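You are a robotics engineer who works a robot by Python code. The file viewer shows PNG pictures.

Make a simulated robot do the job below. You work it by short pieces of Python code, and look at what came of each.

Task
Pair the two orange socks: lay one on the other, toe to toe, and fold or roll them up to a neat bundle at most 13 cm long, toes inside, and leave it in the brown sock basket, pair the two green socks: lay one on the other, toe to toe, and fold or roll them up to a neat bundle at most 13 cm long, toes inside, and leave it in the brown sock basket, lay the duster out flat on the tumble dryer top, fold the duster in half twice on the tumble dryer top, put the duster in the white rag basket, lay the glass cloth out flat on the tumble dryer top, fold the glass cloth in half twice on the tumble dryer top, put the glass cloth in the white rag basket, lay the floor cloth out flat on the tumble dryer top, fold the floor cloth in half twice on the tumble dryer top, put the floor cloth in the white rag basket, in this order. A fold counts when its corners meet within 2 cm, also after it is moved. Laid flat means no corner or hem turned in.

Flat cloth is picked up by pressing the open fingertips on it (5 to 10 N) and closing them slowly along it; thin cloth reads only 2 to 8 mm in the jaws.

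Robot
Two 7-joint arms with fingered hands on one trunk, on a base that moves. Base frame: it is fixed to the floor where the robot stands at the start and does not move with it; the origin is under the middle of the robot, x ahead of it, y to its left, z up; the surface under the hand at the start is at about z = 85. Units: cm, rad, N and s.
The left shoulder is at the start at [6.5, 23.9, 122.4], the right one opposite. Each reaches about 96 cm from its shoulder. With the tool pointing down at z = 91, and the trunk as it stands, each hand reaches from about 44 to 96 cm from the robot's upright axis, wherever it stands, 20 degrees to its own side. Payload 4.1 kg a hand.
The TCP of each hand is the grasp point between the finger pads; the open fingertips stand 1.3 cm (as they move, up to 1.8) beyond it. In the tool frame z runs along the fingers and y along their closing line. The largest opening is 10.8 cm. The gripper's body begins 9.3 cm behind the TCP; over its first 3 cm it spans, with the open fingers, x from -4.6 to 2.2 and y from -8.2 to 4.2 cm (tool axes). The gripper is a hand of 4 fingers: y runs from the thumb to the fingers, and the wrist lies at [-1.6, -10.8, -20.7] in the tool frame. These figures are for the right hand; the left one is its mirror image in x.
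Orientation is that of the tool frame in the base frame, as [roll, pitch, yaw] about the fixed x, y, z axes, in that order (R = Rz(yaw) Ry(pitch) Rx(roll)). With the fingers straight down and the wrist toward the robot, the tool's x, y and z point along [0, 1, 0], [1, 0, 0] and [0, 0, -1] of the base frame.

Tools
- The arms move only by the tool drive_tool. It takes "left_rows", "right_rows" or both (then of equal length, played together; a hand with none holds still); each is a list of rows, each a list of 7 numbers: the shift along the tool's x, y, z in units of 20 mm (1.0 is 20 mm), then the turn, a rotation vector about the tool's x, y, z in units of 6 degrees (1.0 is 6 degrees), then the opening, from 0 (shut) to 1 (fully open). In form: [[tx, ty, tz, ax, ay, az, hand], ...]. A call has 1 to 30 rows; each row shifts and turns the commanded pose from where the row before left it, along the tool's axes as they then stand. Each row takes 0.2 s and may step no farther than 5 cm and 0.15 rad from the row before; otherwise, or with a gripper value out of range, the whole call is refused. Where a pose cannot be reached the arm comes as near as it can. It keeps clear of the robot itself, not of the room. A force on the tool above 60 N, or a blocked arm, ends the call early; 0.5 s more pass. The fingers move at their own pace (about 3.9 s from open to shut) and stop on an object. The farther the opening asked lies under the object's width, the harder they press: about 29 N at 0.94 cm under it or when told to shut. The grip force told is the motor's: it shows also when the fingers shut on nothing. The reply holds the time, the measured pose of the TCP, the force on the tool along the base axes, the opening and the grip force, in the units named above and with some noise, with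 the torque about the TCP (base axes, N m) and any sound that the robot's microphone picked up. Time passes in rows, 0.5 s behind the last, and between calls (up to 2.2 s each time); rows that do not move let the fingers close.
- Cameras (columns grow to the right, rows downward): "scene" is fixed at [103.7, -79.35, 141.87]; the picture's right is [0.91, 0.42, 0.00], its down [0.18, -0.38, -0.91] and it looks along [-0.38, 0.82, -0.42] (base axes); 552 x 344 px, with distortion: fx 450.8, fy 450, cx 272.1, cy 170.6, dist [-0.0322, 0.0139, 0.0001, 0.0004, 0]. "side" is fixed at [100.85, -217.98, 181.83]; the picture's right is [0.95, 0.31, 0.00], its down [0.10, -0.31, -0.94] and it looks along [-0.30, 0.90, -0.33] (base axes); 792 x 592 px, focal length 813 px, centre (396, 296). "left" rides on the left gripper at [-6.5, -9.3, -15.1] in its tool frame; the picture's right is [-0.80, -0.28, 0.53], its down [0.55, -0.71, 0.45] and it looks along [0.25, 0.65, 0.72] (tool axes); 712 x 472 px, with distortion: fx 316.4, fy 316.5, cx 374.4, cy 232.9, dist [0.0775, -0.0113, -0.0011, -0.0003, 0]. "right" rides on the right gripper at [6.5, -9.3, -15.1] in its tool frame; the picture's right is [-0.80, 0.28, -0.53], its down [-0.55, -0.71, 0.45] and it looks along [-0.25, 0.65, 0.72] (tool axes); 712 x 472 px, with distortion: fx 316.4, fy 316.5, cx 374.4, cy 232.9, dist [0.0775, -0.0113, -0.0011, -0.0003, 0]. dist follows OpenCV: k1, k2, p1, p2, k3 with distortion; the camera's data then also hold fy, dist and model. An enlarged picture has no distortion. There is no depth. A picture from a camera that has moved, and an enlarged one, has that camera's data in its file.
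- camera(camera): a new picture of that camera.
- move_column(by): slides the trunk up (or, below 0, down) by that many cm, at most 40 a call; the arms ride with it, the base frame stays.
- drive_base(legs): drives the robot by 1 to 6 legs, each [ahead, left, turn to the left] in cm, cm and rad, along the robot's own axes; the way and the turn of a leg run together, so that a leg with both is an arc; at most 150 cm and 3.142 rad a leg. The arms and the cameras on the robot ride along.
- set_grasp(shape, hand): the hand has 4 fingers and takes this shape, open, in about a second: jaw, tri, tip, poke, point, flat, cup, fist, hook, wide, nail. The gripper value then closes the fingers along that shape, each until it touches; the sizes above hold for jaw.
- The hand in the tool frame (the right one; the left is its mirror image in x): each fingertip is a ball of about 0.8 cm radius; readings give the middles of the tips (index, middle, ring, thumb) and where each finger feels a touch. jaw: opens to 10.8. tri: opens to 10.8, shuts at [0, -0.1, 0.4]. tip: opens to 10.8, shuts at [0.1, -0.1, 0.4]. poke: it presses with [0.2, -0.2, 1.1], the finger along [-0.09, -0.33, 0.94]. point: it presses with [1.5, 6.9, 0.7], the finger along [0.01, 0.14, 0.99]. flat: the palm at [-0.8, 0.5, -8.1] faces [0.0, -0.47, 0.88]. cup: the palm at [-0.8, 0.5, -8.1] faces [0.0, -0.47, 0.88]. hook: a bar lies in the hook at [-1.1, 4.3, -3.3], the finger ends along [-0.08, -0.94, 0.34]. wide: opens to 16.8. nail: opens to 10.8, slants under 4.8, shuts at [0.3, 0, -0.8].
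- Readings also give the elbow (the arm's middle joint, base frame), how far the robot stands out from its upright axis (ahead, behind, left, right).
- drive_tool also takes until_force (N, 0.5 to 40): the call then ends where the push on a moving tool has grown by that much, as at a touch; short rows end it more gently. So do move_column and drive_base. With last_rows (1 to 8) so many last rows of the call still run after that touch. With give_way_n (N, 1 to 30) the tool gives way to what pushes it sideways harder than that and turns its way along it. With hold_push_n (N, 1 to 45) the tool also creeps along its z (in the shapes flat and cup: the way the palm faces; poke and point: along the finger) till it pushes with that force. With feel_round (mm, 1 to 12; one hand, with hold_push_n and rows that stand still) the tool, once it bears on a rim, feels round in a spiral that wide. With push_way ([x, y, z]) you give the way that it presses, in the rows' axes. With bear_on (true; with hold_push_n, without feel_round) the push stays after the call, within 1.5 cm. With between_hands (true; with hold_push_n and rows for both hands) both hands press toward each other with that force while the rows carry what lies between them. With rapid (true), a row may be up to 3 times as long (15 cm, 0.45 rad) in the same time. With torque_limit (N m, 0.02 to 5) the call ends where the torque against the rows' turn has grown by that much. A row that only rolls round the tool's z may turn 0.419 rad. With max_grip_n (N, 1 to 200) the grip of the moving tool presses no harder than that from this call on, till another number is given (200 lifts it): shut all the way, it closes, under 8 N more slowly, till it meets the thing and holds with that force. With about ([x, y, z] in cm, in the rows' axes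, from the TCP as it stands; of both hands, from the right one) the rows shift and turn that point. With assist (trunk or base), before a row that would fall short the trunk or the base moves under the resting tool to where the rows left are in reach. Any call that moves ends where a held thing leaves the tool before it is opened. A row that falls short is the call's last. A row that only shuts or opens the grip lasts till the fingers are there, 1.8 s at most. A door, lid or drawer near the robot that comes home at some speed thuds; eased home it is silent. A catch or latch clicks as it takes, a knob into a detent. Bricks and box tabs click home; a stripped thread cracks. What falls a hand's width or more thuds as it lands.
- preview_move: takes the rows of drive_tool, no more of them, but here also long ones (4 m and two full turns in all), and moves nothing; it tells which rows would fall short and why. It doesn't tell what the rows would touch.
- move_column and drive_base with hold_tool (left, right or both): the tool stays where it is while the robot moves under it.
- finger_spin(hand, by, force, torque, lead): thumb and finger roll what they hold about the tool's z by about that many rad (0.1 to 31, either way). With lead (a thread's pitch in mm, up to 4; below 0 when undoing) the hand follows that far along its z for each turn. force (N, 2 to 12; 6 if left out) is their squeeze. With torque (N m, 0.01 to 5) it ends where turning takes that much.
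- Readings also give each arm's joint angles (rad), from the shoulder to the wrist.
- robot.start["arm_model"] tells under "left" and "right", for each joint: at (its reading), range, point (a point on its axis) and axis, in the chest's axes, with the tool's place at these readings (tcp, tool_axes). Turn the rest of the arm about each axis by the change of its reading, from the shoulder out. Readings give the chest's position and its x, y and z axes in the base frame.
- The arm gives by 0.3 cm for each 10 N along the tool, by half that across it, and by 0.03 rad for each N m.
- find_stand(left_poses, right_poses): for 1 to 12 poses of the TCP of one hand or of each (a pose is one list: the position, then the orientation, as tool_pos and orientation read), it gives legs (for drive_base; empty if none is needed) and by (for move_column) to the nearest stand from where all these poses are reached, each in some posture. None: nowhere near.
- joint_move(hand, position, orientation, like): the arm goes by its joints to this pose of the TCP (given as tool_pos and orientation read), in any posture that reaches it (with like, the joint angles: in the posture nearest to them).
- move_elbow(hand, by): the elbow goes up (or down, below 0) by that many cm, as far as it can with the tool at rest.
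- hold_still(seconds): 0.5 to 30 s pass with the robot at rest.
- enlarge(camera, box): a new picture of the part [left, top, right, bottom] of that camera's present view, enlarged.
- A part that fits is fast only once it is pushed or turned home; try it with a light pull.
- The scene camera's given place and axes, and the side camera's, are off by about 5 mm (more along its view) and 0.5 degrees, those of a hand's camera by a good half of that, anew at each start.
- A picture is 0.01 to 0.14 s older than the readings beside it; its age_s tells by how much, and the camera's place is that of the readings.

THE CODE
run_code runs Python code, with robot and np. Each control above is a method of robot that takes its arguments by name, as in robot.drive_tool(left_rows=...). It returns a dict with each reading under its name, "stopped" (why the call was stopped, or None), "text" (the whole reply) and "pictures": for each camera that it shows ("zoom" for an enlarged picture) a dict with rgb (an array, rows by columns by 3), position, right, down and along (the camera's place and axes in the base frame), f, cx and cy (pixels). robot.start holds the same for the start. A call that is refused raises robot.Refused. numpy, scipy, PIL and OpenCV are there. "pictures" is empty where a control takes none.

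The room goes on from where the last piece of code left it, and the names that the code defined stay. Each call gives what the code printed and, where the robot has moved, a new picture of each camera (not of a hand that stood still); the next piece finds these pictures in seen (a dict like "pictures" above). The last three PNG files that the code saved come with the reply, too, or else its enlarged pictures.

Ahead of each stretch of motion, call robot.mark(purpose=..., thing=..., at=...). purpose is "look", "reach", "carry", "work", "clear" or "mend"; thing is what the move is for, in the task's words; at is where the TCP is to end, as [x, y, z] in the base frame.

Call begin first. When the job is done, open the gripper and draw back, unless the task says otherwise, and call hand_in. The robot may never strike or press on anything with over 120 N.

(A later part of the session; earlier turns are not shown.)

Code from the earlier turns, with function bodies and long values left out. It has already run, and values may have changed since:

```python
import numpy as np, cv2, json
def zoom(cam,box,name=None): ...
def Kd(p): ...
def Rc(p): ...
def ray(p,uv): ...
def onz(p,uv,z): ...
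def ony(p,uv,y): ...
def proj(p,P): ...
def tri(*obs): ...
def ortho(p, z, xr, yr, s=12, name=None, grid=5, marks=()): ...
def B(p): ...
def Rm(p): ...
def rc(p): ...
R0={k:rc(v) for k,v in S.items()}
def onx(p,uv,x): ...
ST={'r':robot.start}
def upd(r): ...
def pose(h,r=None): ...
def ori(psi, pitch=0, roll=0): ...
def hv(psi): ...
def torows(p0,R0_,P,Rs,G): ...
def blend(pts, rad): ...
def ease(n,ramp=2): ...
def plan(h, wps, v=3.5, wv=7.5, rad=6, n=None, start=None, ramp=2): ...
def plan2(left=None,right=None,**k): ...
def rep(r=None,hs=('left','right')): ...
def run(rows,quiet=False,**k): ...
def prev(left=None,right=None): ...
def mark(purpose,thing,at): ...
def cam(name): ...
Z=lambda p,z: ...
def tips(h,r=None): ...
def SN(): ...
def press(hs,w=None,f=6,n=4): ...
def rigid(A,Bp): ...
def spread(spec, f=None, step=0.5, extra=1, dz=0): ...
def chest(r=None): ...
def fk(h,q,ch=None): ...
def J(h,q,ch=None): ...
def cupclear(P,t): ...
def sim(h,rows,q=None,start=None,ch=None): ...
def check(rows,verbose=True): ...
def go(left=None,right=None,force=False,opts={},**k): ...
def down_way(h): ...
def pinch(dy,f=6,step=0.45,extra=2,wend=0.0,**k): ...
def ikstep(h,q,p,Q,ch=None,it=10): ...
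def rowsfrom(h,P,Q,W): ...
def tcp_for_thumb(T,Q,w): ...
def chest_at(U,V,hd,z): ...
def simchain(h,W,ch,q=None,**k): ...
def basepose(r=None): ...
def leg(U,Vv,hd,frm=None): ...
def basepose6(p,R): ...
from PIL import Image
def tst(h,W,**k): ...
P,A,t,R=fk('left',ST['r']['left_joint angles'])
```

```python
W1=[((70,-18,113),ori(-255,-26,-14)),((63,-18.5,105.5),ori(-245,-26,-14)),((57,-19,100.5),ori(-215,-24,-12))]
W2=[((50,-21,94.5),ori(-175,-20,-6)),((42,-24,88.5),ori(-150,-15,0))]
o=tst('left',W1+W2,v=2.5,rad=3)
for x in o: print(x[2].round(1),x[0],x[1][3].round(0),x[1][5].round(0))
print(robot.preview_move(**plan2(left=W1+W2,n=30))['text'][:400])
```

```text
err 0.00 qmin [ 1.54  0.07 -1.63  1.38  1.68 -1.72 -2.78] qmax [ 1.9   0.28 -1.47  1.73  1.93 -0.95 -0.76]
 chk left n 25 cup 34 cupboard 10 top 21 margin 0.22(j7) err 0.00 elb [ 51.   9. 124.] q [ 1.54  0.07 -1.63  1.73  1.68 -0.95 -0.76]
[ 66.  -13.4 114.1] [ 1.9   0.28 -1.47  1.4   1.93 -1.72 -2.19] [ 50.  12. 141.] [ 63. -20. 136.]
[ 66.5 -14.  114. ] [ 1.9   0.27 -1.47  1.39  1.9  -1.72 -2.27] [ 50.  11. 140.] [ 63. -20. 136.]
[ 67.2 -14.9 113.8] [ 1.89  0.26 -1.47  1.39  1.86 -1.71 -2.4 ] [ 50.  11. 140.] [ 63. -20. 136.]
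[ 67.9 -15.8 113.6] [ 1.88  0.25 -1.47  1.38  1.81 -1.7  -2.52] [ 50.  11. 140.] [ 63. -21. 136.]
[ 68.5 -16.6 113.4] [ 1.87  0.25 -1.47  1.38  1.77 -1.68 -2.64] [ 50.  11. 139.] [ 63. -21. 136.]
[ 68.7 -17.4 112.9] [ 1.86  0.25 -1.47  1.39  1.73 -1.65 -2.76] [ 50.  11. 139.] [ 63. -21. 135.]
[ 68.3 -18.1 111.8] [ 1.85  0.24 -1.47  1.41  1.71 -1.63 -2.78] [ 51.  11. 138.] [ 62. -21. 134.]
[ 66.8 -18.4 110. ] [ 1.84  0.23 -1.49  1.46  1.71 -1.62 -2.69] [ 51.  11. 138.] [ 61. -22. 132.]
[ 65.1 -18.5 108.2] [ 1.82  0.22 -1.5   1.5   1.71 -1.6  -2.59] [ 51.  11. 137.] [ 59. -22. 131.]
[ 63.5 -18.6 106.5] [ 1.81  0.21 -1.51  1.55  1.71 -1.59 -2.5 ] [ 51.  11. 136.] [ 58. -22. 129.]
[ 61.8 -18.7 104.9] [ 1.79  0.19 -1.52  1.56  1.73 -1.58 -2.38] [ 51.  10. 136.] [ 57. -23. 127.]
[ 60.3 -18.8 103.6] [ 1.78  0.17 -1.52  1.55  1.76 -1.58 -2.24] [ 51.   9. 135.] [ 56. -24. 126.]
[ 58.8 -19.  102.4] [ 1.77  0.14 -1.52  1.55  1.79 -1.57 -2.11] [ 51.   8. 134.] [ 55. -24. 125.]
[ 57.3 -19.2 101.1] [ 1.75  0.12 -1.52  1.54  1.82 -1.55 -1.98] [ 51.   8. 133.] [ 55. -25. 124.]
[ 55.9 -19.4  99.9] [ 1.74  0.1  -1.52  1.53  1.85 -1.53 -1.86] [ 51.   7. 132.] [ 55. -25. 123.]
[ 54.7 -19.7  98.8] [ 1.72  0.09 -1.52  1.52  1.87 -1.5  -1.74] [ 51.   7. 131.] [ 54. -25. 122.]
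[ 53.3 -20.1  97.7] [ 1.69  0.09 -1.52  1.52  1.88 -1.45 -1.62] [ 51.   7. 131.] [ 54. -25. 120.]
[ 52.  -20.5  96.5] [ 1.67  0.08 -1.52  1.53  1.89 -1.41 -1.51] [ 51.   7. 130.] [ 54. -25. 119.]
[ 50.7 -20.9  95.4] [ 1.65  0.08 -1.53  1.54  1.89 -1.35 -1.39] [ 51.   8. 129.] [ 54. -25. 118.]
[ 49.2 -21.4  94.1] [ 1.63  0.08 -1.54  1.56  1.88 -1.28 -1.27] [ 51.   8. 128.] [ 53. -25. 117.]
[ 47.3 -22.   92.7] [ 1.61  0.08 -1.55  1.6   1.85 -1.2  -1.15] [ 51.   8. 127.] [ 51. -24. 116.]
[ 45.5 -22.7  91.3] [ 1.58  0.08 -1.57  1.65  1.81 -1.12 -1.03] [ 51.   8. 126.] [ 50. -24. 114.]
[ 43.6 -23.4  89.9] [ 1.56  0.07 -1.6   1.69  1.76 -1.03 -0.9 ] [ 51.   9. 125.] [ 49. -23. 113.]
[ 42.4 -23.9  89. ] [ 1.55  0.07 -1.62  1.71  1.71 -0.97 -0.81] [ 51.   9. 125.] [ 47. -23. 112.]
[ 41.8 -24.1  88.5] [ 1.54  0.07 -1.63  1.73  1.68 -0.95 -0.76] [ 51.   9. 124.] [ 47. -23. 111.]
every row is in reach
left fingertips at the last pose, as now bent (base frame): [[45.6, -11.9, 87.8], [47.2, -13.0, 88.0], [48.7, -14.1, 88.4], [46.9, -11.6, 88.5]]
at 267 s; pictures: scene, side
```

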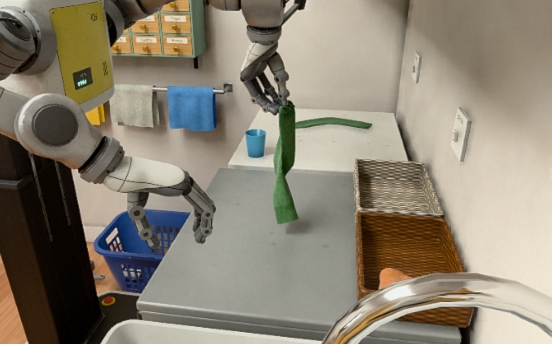

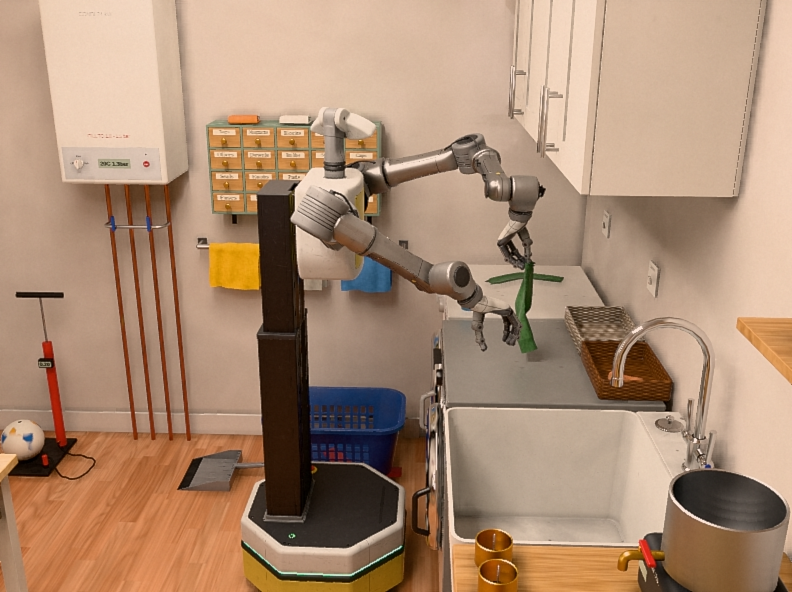

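```python
W1=[((70,-17,113.3),ori(-252,-26,-14)),((63.5,-19,106),ori(-242,-26,-14)),((58,-20.5,101),ori(-215,-24,-12))]
mark('carry','green sock',(58,-20.5,101))
go(left=W1,v=2.4,rad=3)
z1=rc(zoom('scene',[200,120,360,260],'a.png'))
z2=rc(zoom('side',[460,270,570,380],'b.png'))
```

```text
chk left n 15 cup 42 cupboard 10 top 33 margin 0.27(j7) err 0.00 elb [ 50.   6. 133.] q [ 1.76  0.07 -1.52  1.44  1.84 -1.57 -1.97]
left p [ 57.91 -20.49 101.06] psi 144.8 z [ 0.44 -0.06 -0.89] w 0.07 gf 14.6 F [ 0.09 -1.17  1.6 ] elb [ 50.   7. 133.] q [ 1.76  0.08 -1.52  1.46  1.84 -1.56 -1.98]
at 271 s; pictures: scene, left, side, a.png, b.png
```

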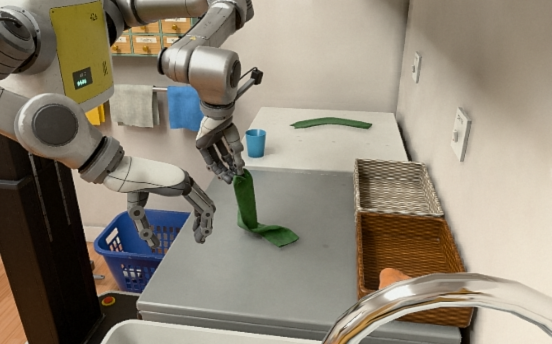

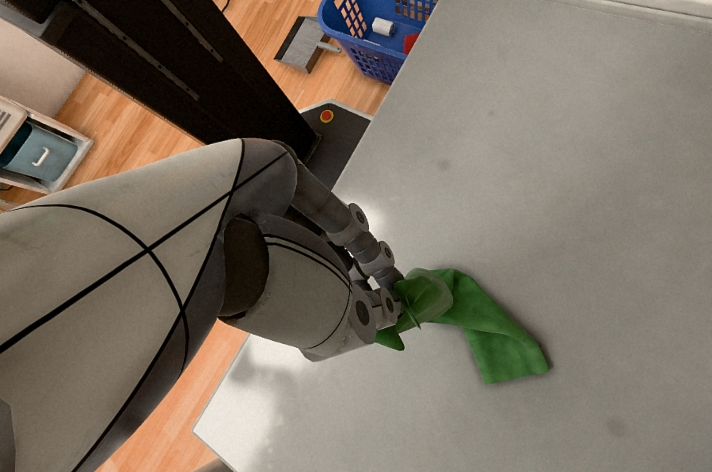

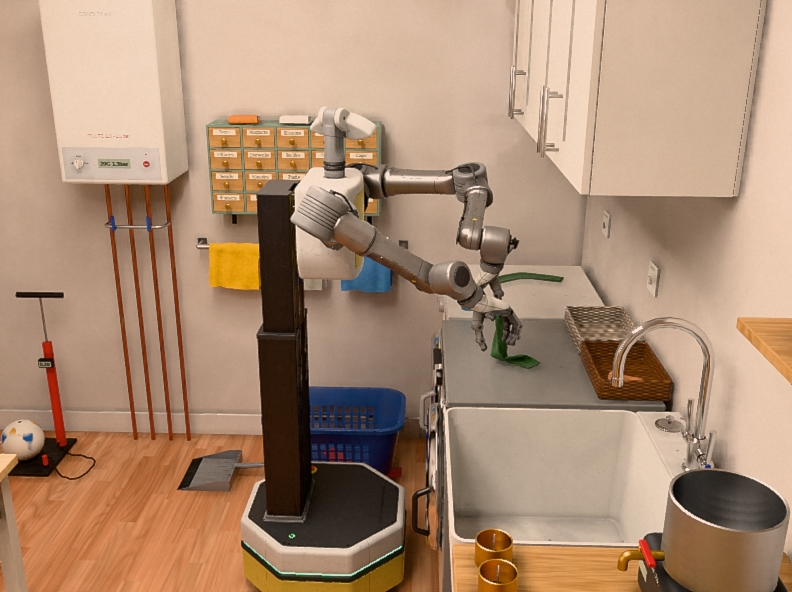

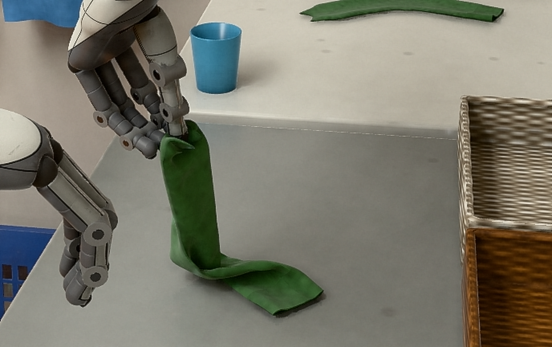

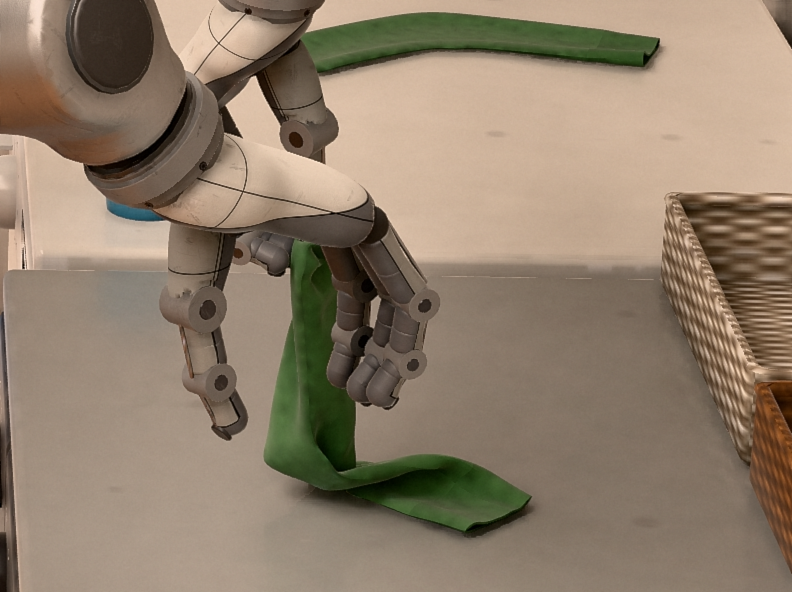

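```python
z3=rc(zoom('left',[360,250,570,390],'a.png'))
z1=rc(zoom('scene',[220,160,320,255],'b.png'))
r_=cam('right')
s0=R0['scene']; print(s0.keys())
im=Image.fromarray(s0['rgb']).crop((220,90,420,190)).resize((800,400),Image.LANCZOS)
im2=Image.fromarray(r_['rgb']).crop((0,0,356,236)).resize((800,530),Image.LANCZOS)
Image.fromarray(np.vstack([np.array(im),np.array(im2)])).save('c.png')
```

```text
dict_keys(['position', 'right', 'down', 'along', 'f', 'cx', 'cy', 'fy', 'dist', 'model', 'age_s', 'rgb'])
at 271 s; pictures: a.png, b.png, c.png
```

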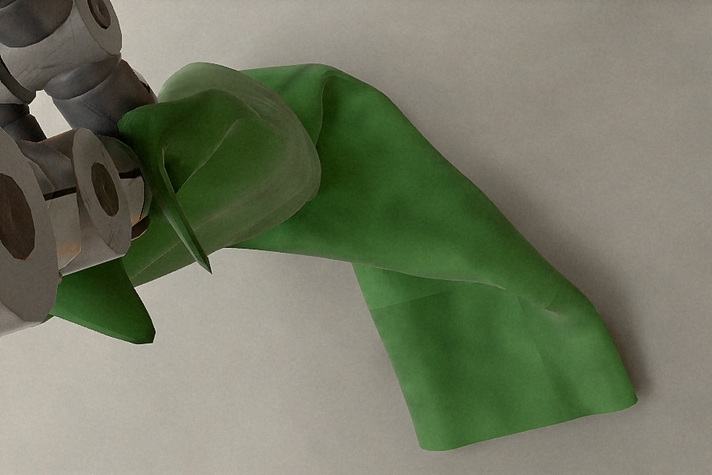

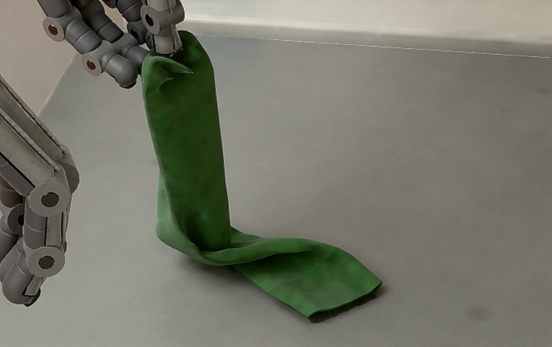

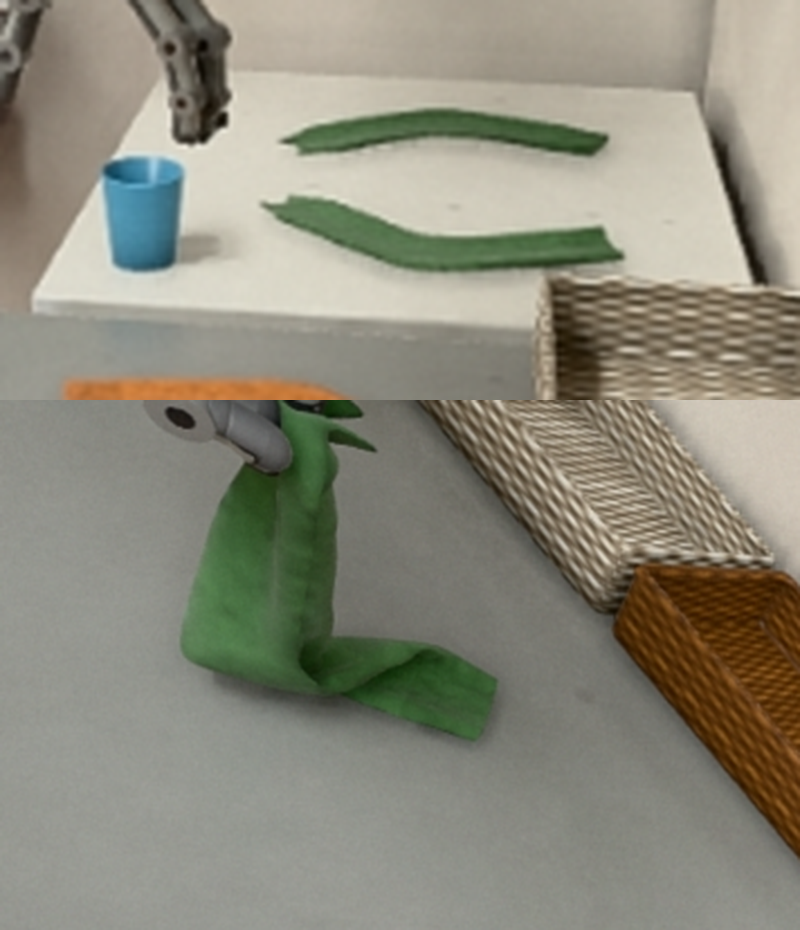

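```python
W2=[((50.5,-22,94.5),ori(-175,-20,-6)),((43,-25,89),ori(-150,-15,0))]
mark('carry','green sock',(43,-25,89))
go(left=W2,v=2.2,rad=3)
z1=rc(zoom('scene',[150,150,330,290],'a.png'))
z2=rc(zoom('side',[430,290,560,390],'b.png'))
```

```text
chk left n 12 cup 35 cupboard 20 top 22 margin 0.45(j2) err 0.00 elb [ 50.   8. 125.] q [ 1.56  0.05 -1.63  1.67  1.74 -0.95 -0.81]
left p [ 43.09 -24.99  88.95] psi -150.2 z [ 0.22  0.13 -0.97] w 0.06 gf 15.0 F [-1.21 -0.6   1.4 ] elb [ 50.   8. 125.] q [ 1.55  0.04 -1.62  1.66  1.74 -0.96 -0.81]
at 275 s; pictures: scene, left, side, a.png, b.png
```

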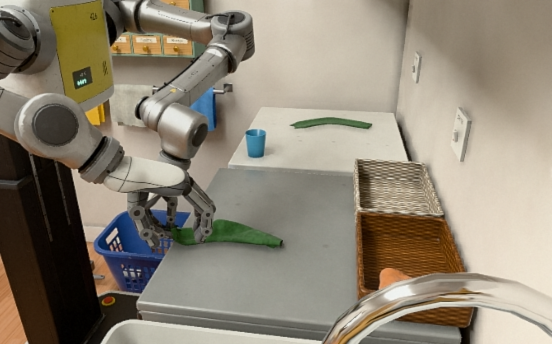

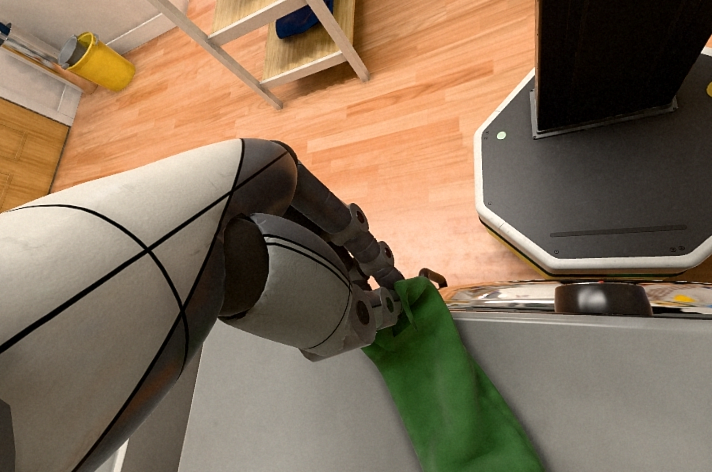

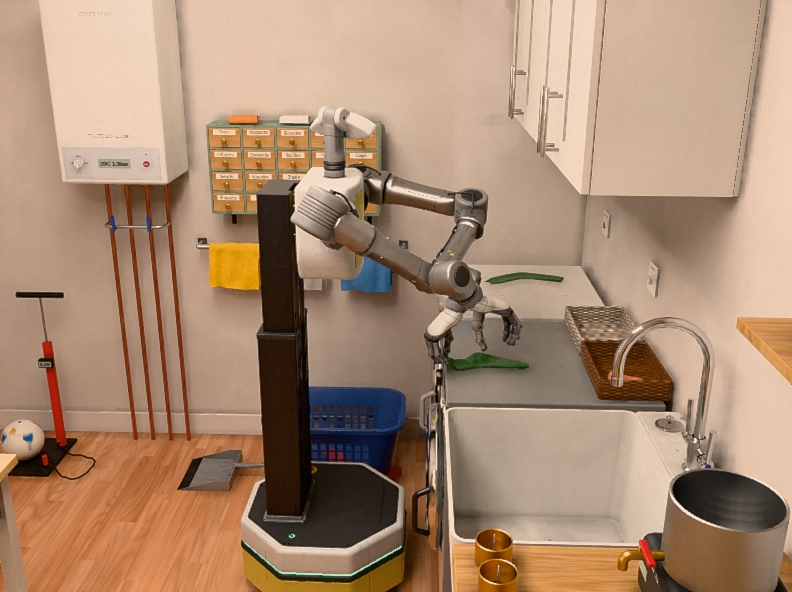

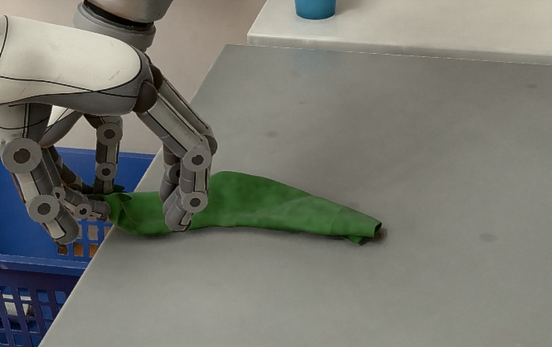

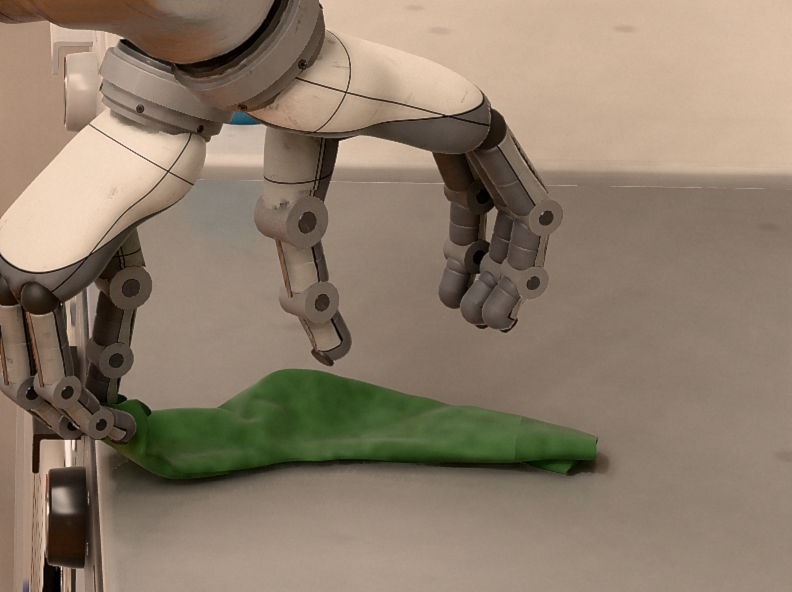

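```python
r_=cam('right'); l=cam('left')
a=ortho(r_,85.7,(36,76),(-38,-4),14); b=ortho(z1,85.7,(36,76),(-38,-4),14); c=ortho(l,85.7,(36,76),(-38,-4),14)
Image.fromarray(np.hstack([a,b,c])).save('a.png')
z4=rc(zoom('right',[0,0,300,200],'b.png'))
```

```text
at 275 s; pictures: a.png, b.png
```

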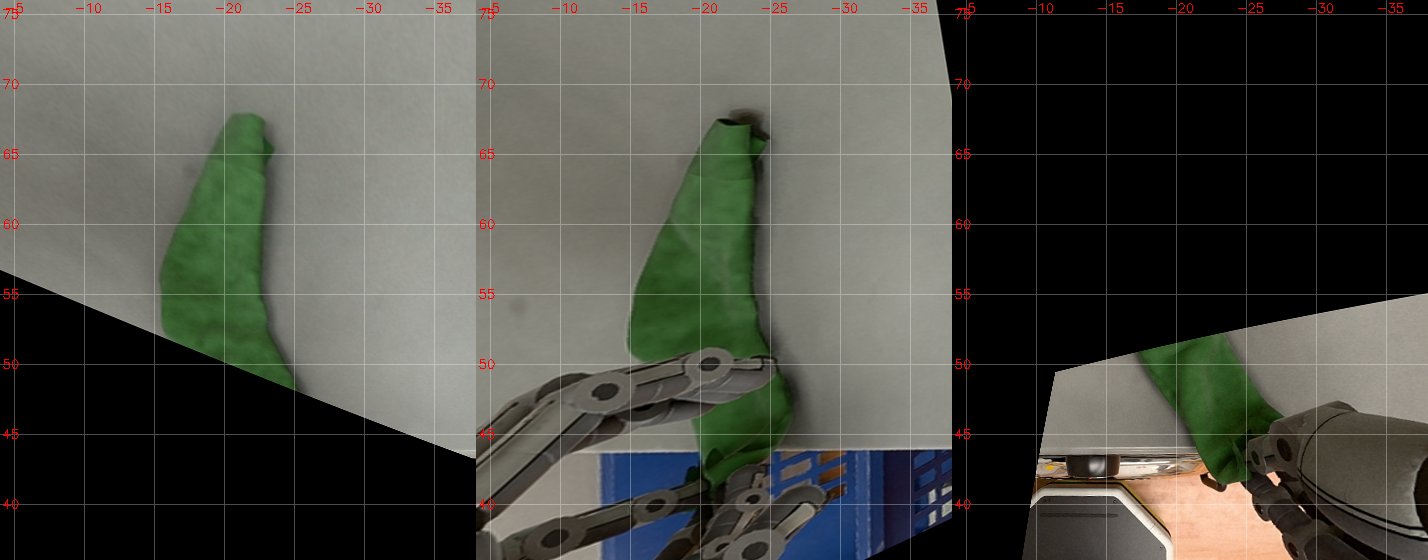

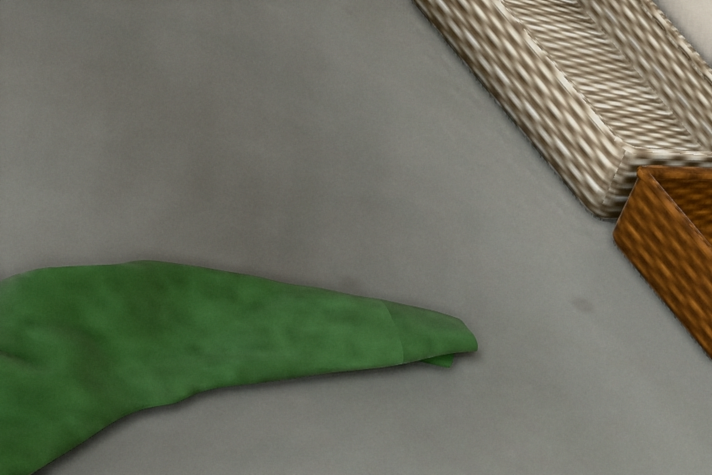

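```python
mark('carry','green sock',(41.1,-27.6,87.4))
go(left=[((42.2,-27,88.4),ori(-148,-15,0)),((41.1,-27.6,87.4),ori(-146,-15,0))],v=1.2,rad=1)
r_=cam('right'); l=cam('left'); z1=rc(zoom('scene',[150,150,330,290]))
a=ortho(r_,85.7,(36,76),(-38,-4),14); b=ortho(z1,85.7,(36,76),(-38,-4),14); c=ortho(l,85.7,(36,76),(-38,-4),14)
Image.fromarray(np.hstack([a,b,c])).save('a.png')
z2=rc(zoom('side',[420,320,540,400],'b.png'))
```

```text
chk left n 6 cup 35 cupboard 26 top 20 margin 0.37(j2) err 0.00 elb [ 49.   5. 124.] q [ 1.55 -0.03 -1.65  1.62  1.68 -0.91 -0.69]
left p [ 41.08 -27.65  87.4 ] psi -145.8 z [ 0.21  0.14 -0.97] w 0.06 gf 14.9 F [ 0.71 -0.82  1.6 ] elb [ 49.   6. 123.] q [ 1.53 -0.02 -1.64  1.63  1.66 -0.92 -0.69]
at 276 s; pictures: scene, left, side, a.png, b.png
```

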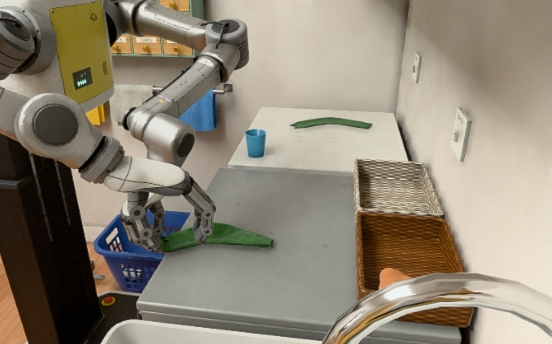

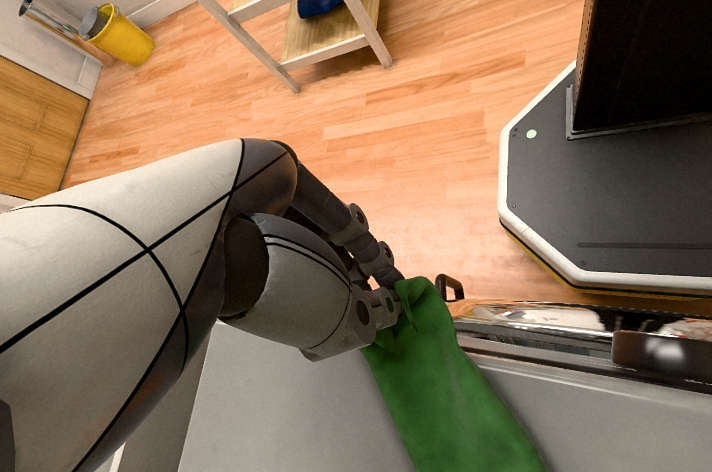

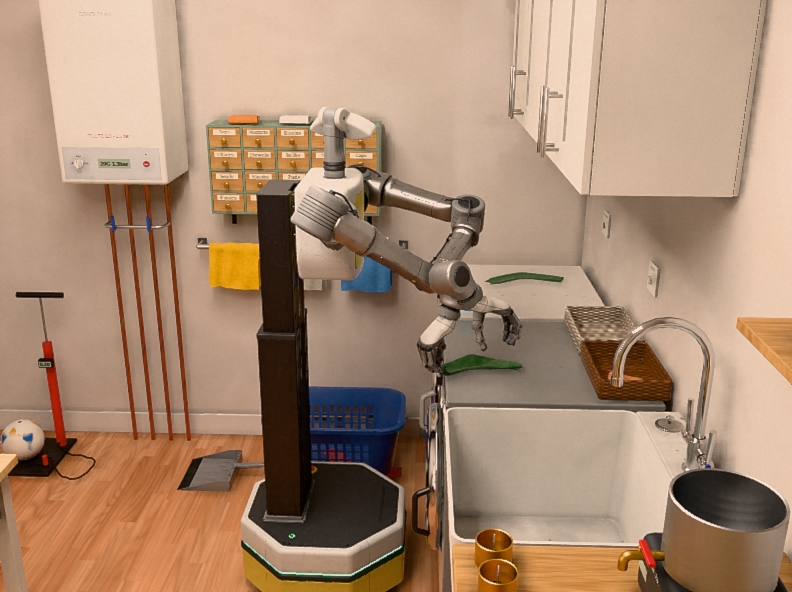

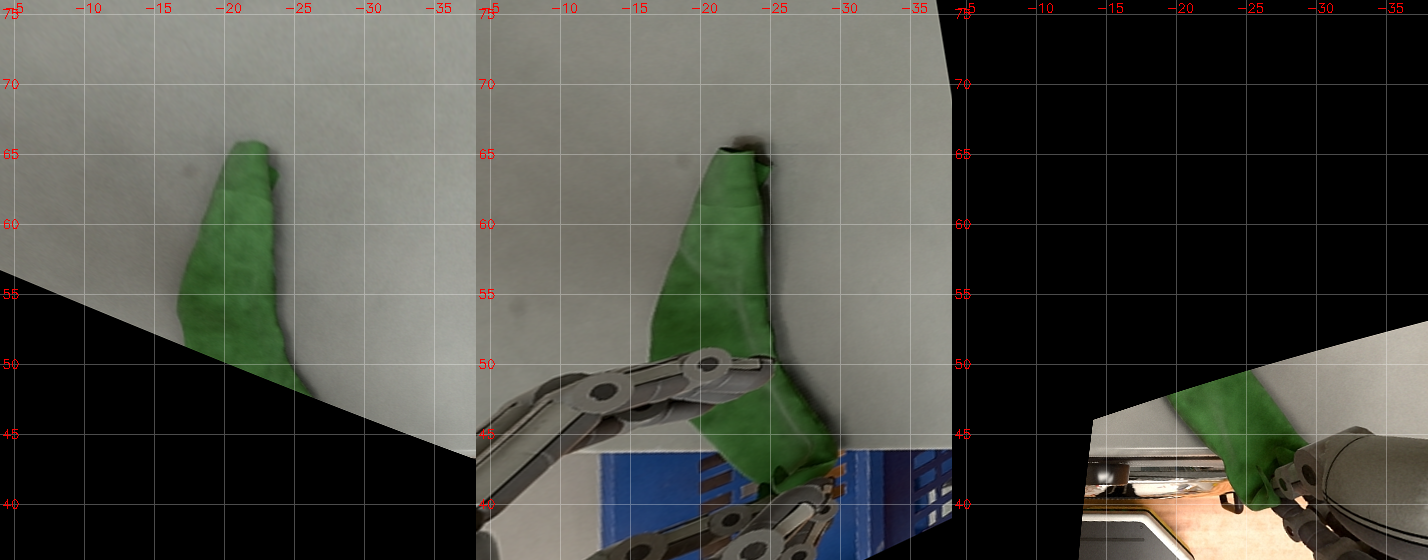

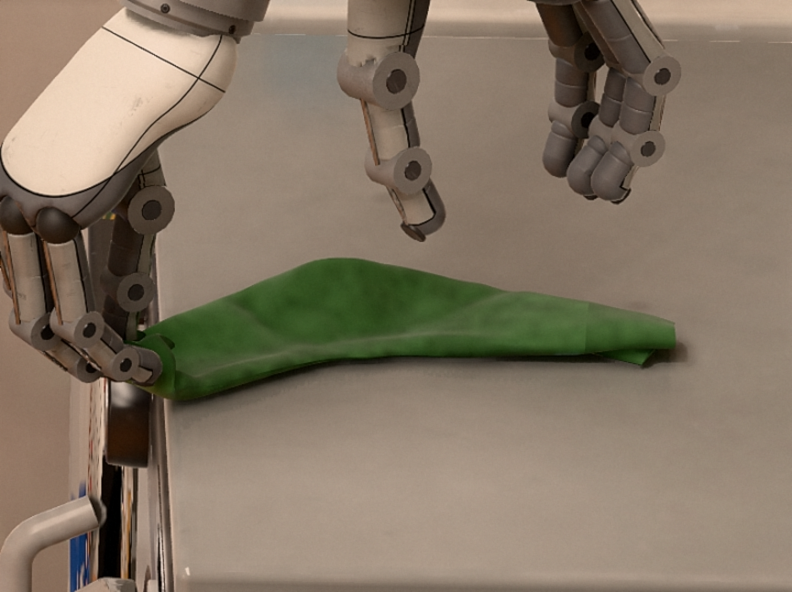

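```python
Q=ori(80,15)
T=np.array([60.0,-25.9,85.8]); P0=tcp_for_thumb(T,Q,2.6); print(P0)
W=[((58,-33,97),ori(62,13),2.6),(P0+[0,-0.3,3.5],Q,2.6)]
mark('mend','green sock',P0)
go(right=W,v=3,rad=5)
r_=cam('right'); print(tips('right').round(1))
z4=rc(zoom('right',[200,220,480,420],'b.png'))
Image.fromarray(ortho(r_,86,(46,72),(-36,-10),22,marks=[t[:2] for t in tips('right')])).save('a.png')
```

```text
[ 60.24 -23.91  86.65]
 chk right n 12 cup 60 cupboard 32 top 19 margin 0.24(j4) err 0.00 elb [ 33. -59. 120.] q [ 0.81  1.2  -1.1   1.93  1.99 -0.63 -0.93]
right p [ 60.29 -24.12  90.09] psi 79.7 z [ 0.04  0.25 -0.97] w 2.46 gf 0.1 F [ 0.36 -2.07 -1.2 ] elb [ 33. -59. 120.] q [ 0.79  1.2  -1.07  1.93  1.97 -0.63 -0.92]
[[ 59.8 -21.9  90.3]
 [ 61.6 -22.3  90.2]
 [ 63.3 -22.6  90.7]
 [ 60.  -26.1  89.2]]
at 280 s; pictures: scene, right, side, b.png, a.png
```

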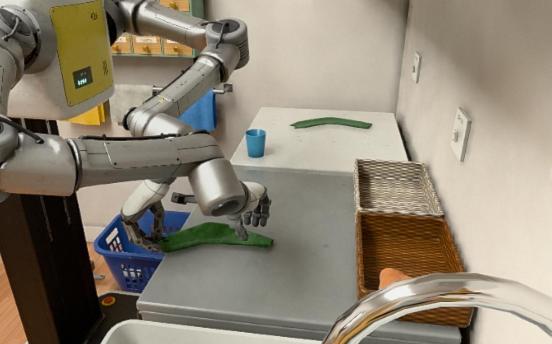

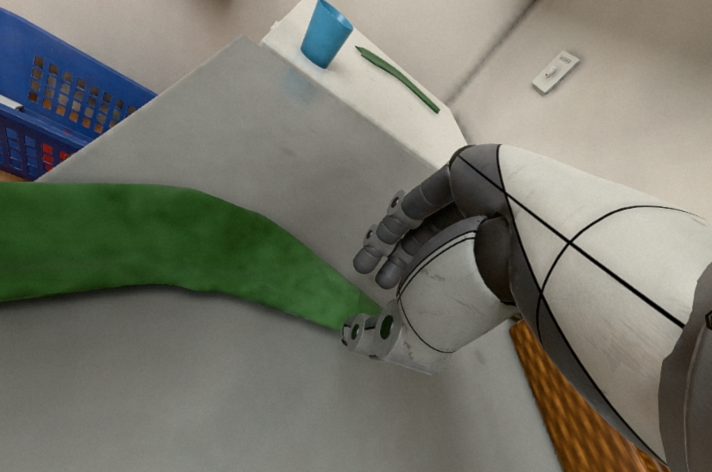

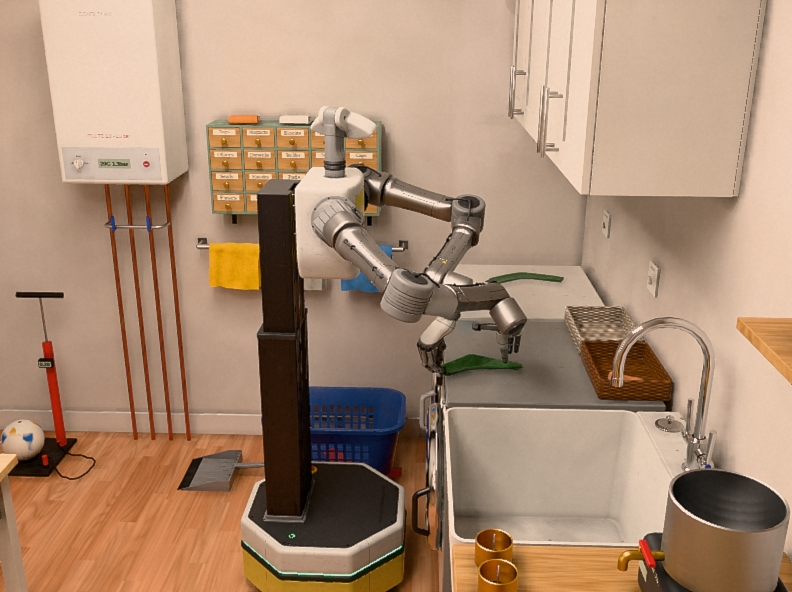

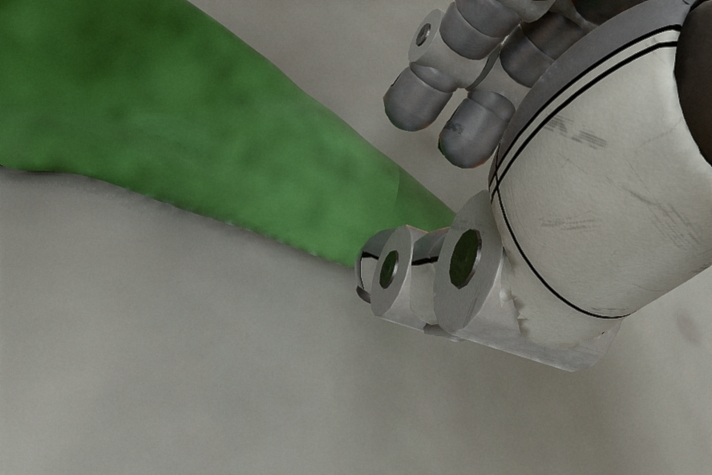

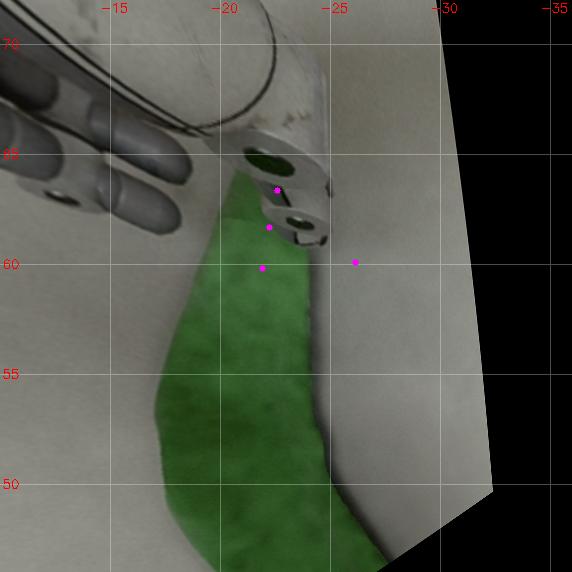

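```python
T=np.array([59.0,-25.6,85.9]); P0=tcp_for_thumb(T,Q,2.6)
go(right=[(P0,Q,2.6)],v=1.5,opts=dict(until_force=8))
pinch({'right':-0.42},f=3,max_grip_n=12,push_way=down_way('right'))
print(tips('right').round(1))
z4=rc(zoom('right',[200,220,480,420],'b.png'))
z2=rc(zoom('side',[440,320,560,400],'a.png'))
```

```text
chk right n 5 cup 59 cupboard 38 top 16 margin 0.58(j4) err 0.00 elb [ 33. -59. 118.] q [ 0.75  1.16 -1.1   1.92  1.93 -0.59 -0.95]
right p [ 59.34 -23.62  86.91] psi 80.2 z [ 0.04  0.25 -0.97] w 2.49 gf 0.2 F [ 2.45 -2.76  1.3 ] elb [ 33. -58. 118.] q [ 0.77  1.17 -1.11  1.92  1.95 -0.59 -0.95]
  > right_touch: [-, -, -, [0.33, -2.56, 1.25]]
right p [ 59.11 -24.69  85.99] psi 80.2 z [ 0.04  0.26 -0.96] w 0.97 gf 12.3 F [ 1.12 -0.83  3.6 ] elb [ 32. -59. 117.] q [ 0.73  1.17 -1.09  1.89  1.98 -0.61 -1.01]
[[ 58.5 -23.5  86. ]
 [ 60.3 -23.9  86.1]
 [ 62.  -24.3  86.2]
 [ 58.8 -24.7  86.1]]
at 284 s; pictures: scene, right, side, b.png, a.png
```

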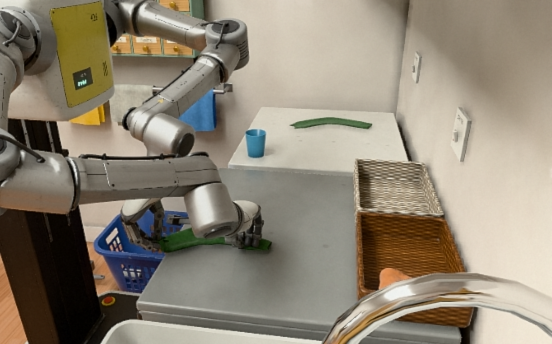

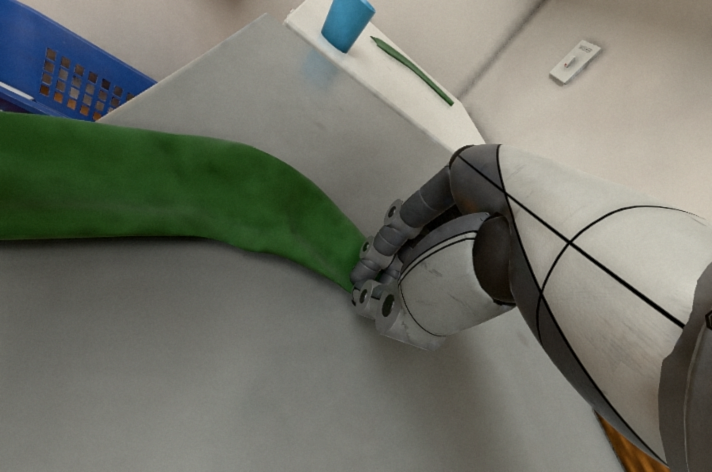

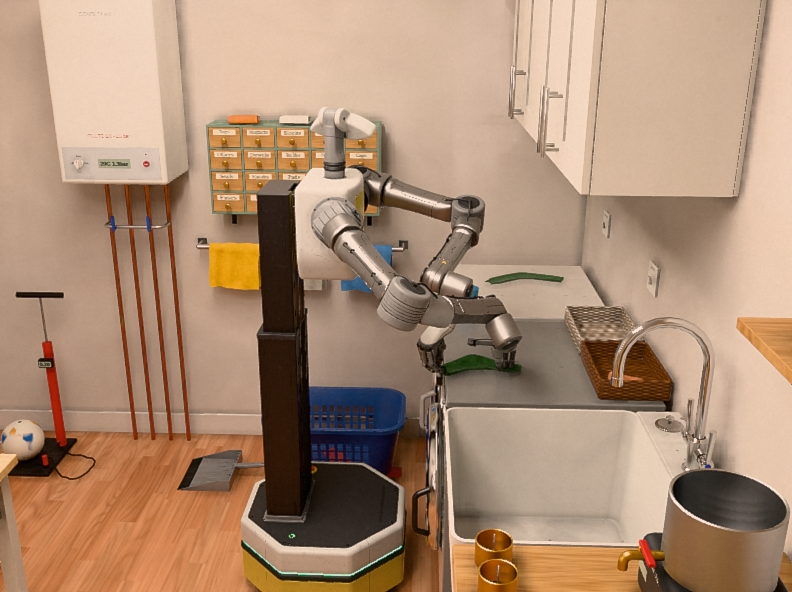

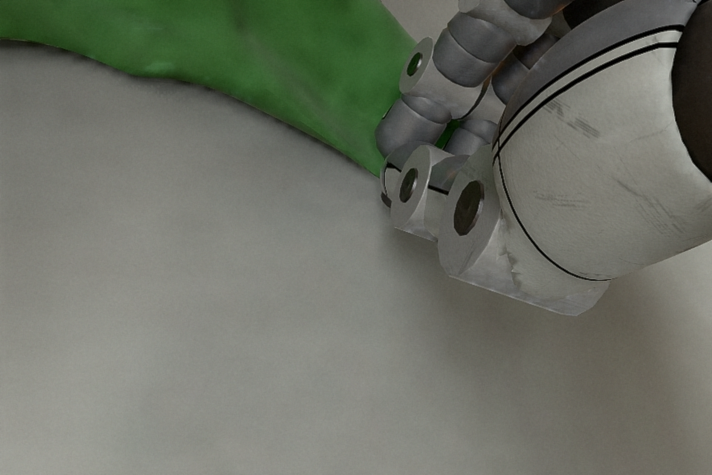

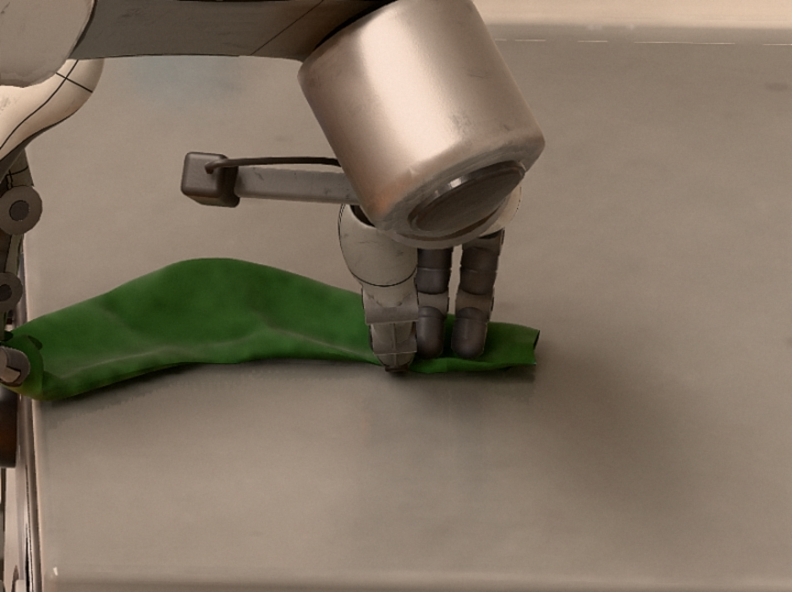

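```python
go(right=[((58.6,-23.8,89),Q),((57.6,-21.8,93.5),ori(78,10))],v=1.6,rad=2)
z4=rc(zoom('right',[120,200,480,440],'b.png'))
z2=rc(zoom('side',[440,310,560,400],'a.png'))
```

```text
chk right n 8 cup 57 cupboard 34 top 15 margin 0.37(j4) err 0.00 elb [ 33. -60. 123.] q [ 0.92  1.27 -1.22  2.14  1.67 -0.56 -0.51]
right p [ 58.43 -23.51  89.4 ] psi 79.7 z [ 0.05  0.24 -0.97] w 0.04 gf 0.1 F [ 1.41 -0.91 -2.9 ] elb [ 32. -59. 120.] q [ 0.79  1.22 -1.13  2.01  1.88 -0.57 -0.84]
STOPPED stopped in row 4 (right hand): the held thing left the tool; the commanded pose is now the measured one
  > stopped in row 4 (right hand): the held thing left the tool; the commanded pose is now the measured one
at 285 s; pictures: scene, right, side, b.png, a.png
```

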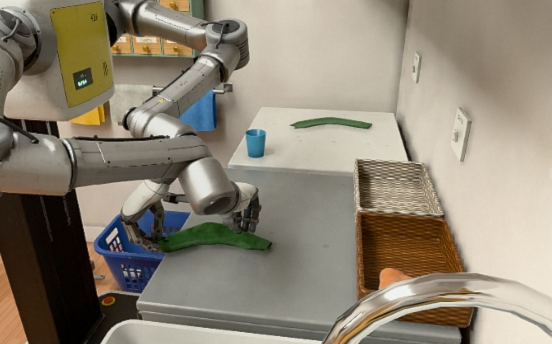

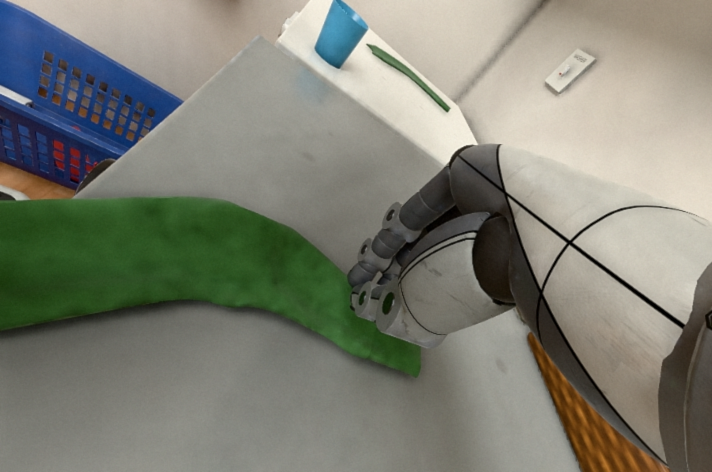

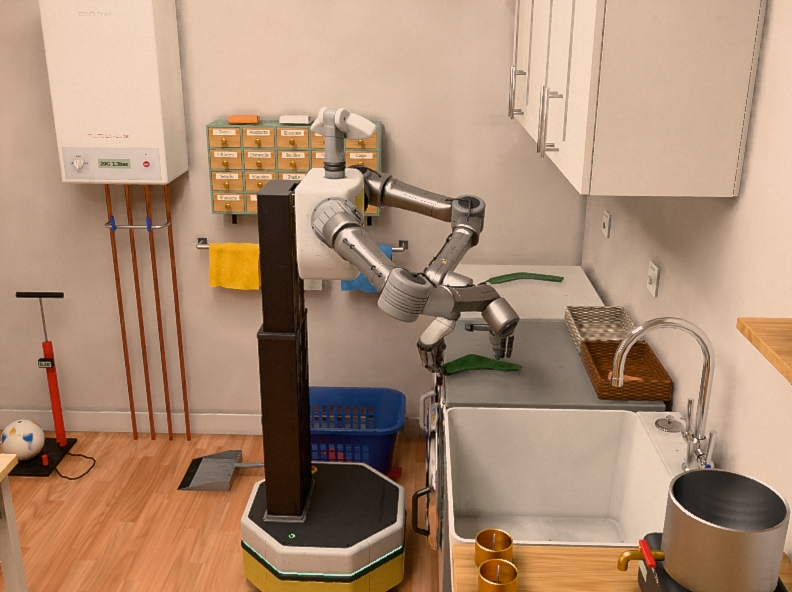

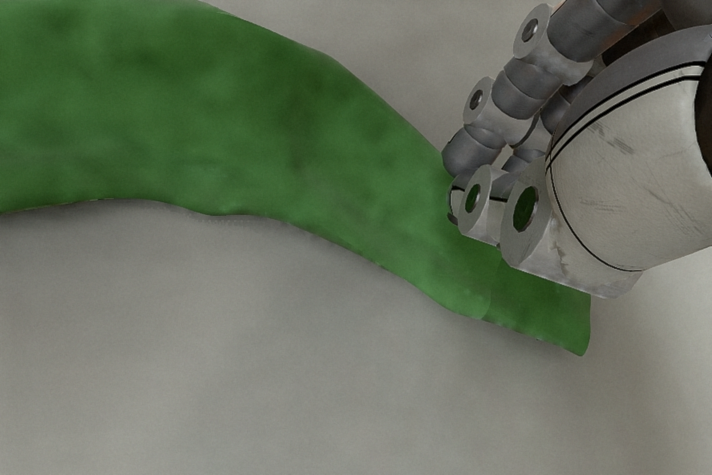

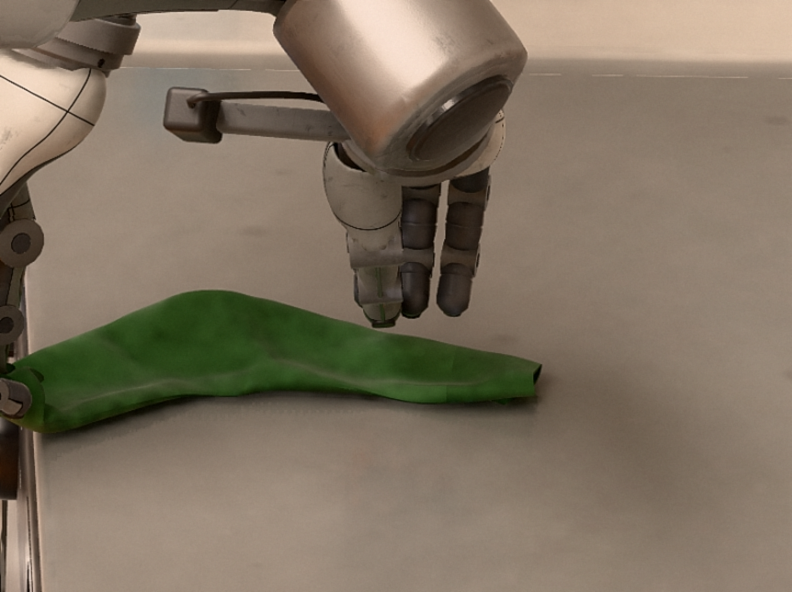

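```python
Q=ori(72,2)
go(right=[((61,-22.6,88),Q),((61,-23.3,86.65),Q),((60.3,-25.6,86.6),Q),((59.4,-27.8,86.6),Q),((59.2,-28.4,89.5),Q)],v=1.1,rad=0.6)
z4=rc(zoom('right',[120,160,480,400],'b.png'))
z2=rc(zoom('side',[440,310,560,400],'a.png'))
```

```text
chk right n 13 cup 55 cupboard 36 top 18 margin 0.46(j4) err 0.00 elb [ 33. -60. 124.] q [ 0.92  1.29 -1.29  2.06  1.59 -0.59 -0.46]
right p [ 59.16 -28.42  89.46] psi 71.8 z [ 0.01  0.03 -1.  ] w 0.0 gf 3.0 F [ 2.19 -1.44 -3.4 ] elb [ 32. -60. 124.] q [ 0.9   1.29 -1.28  2.06  1.58 -0.59 -0.45]
at 288 s; pictures: scene, right, side, b.png, a.png
```

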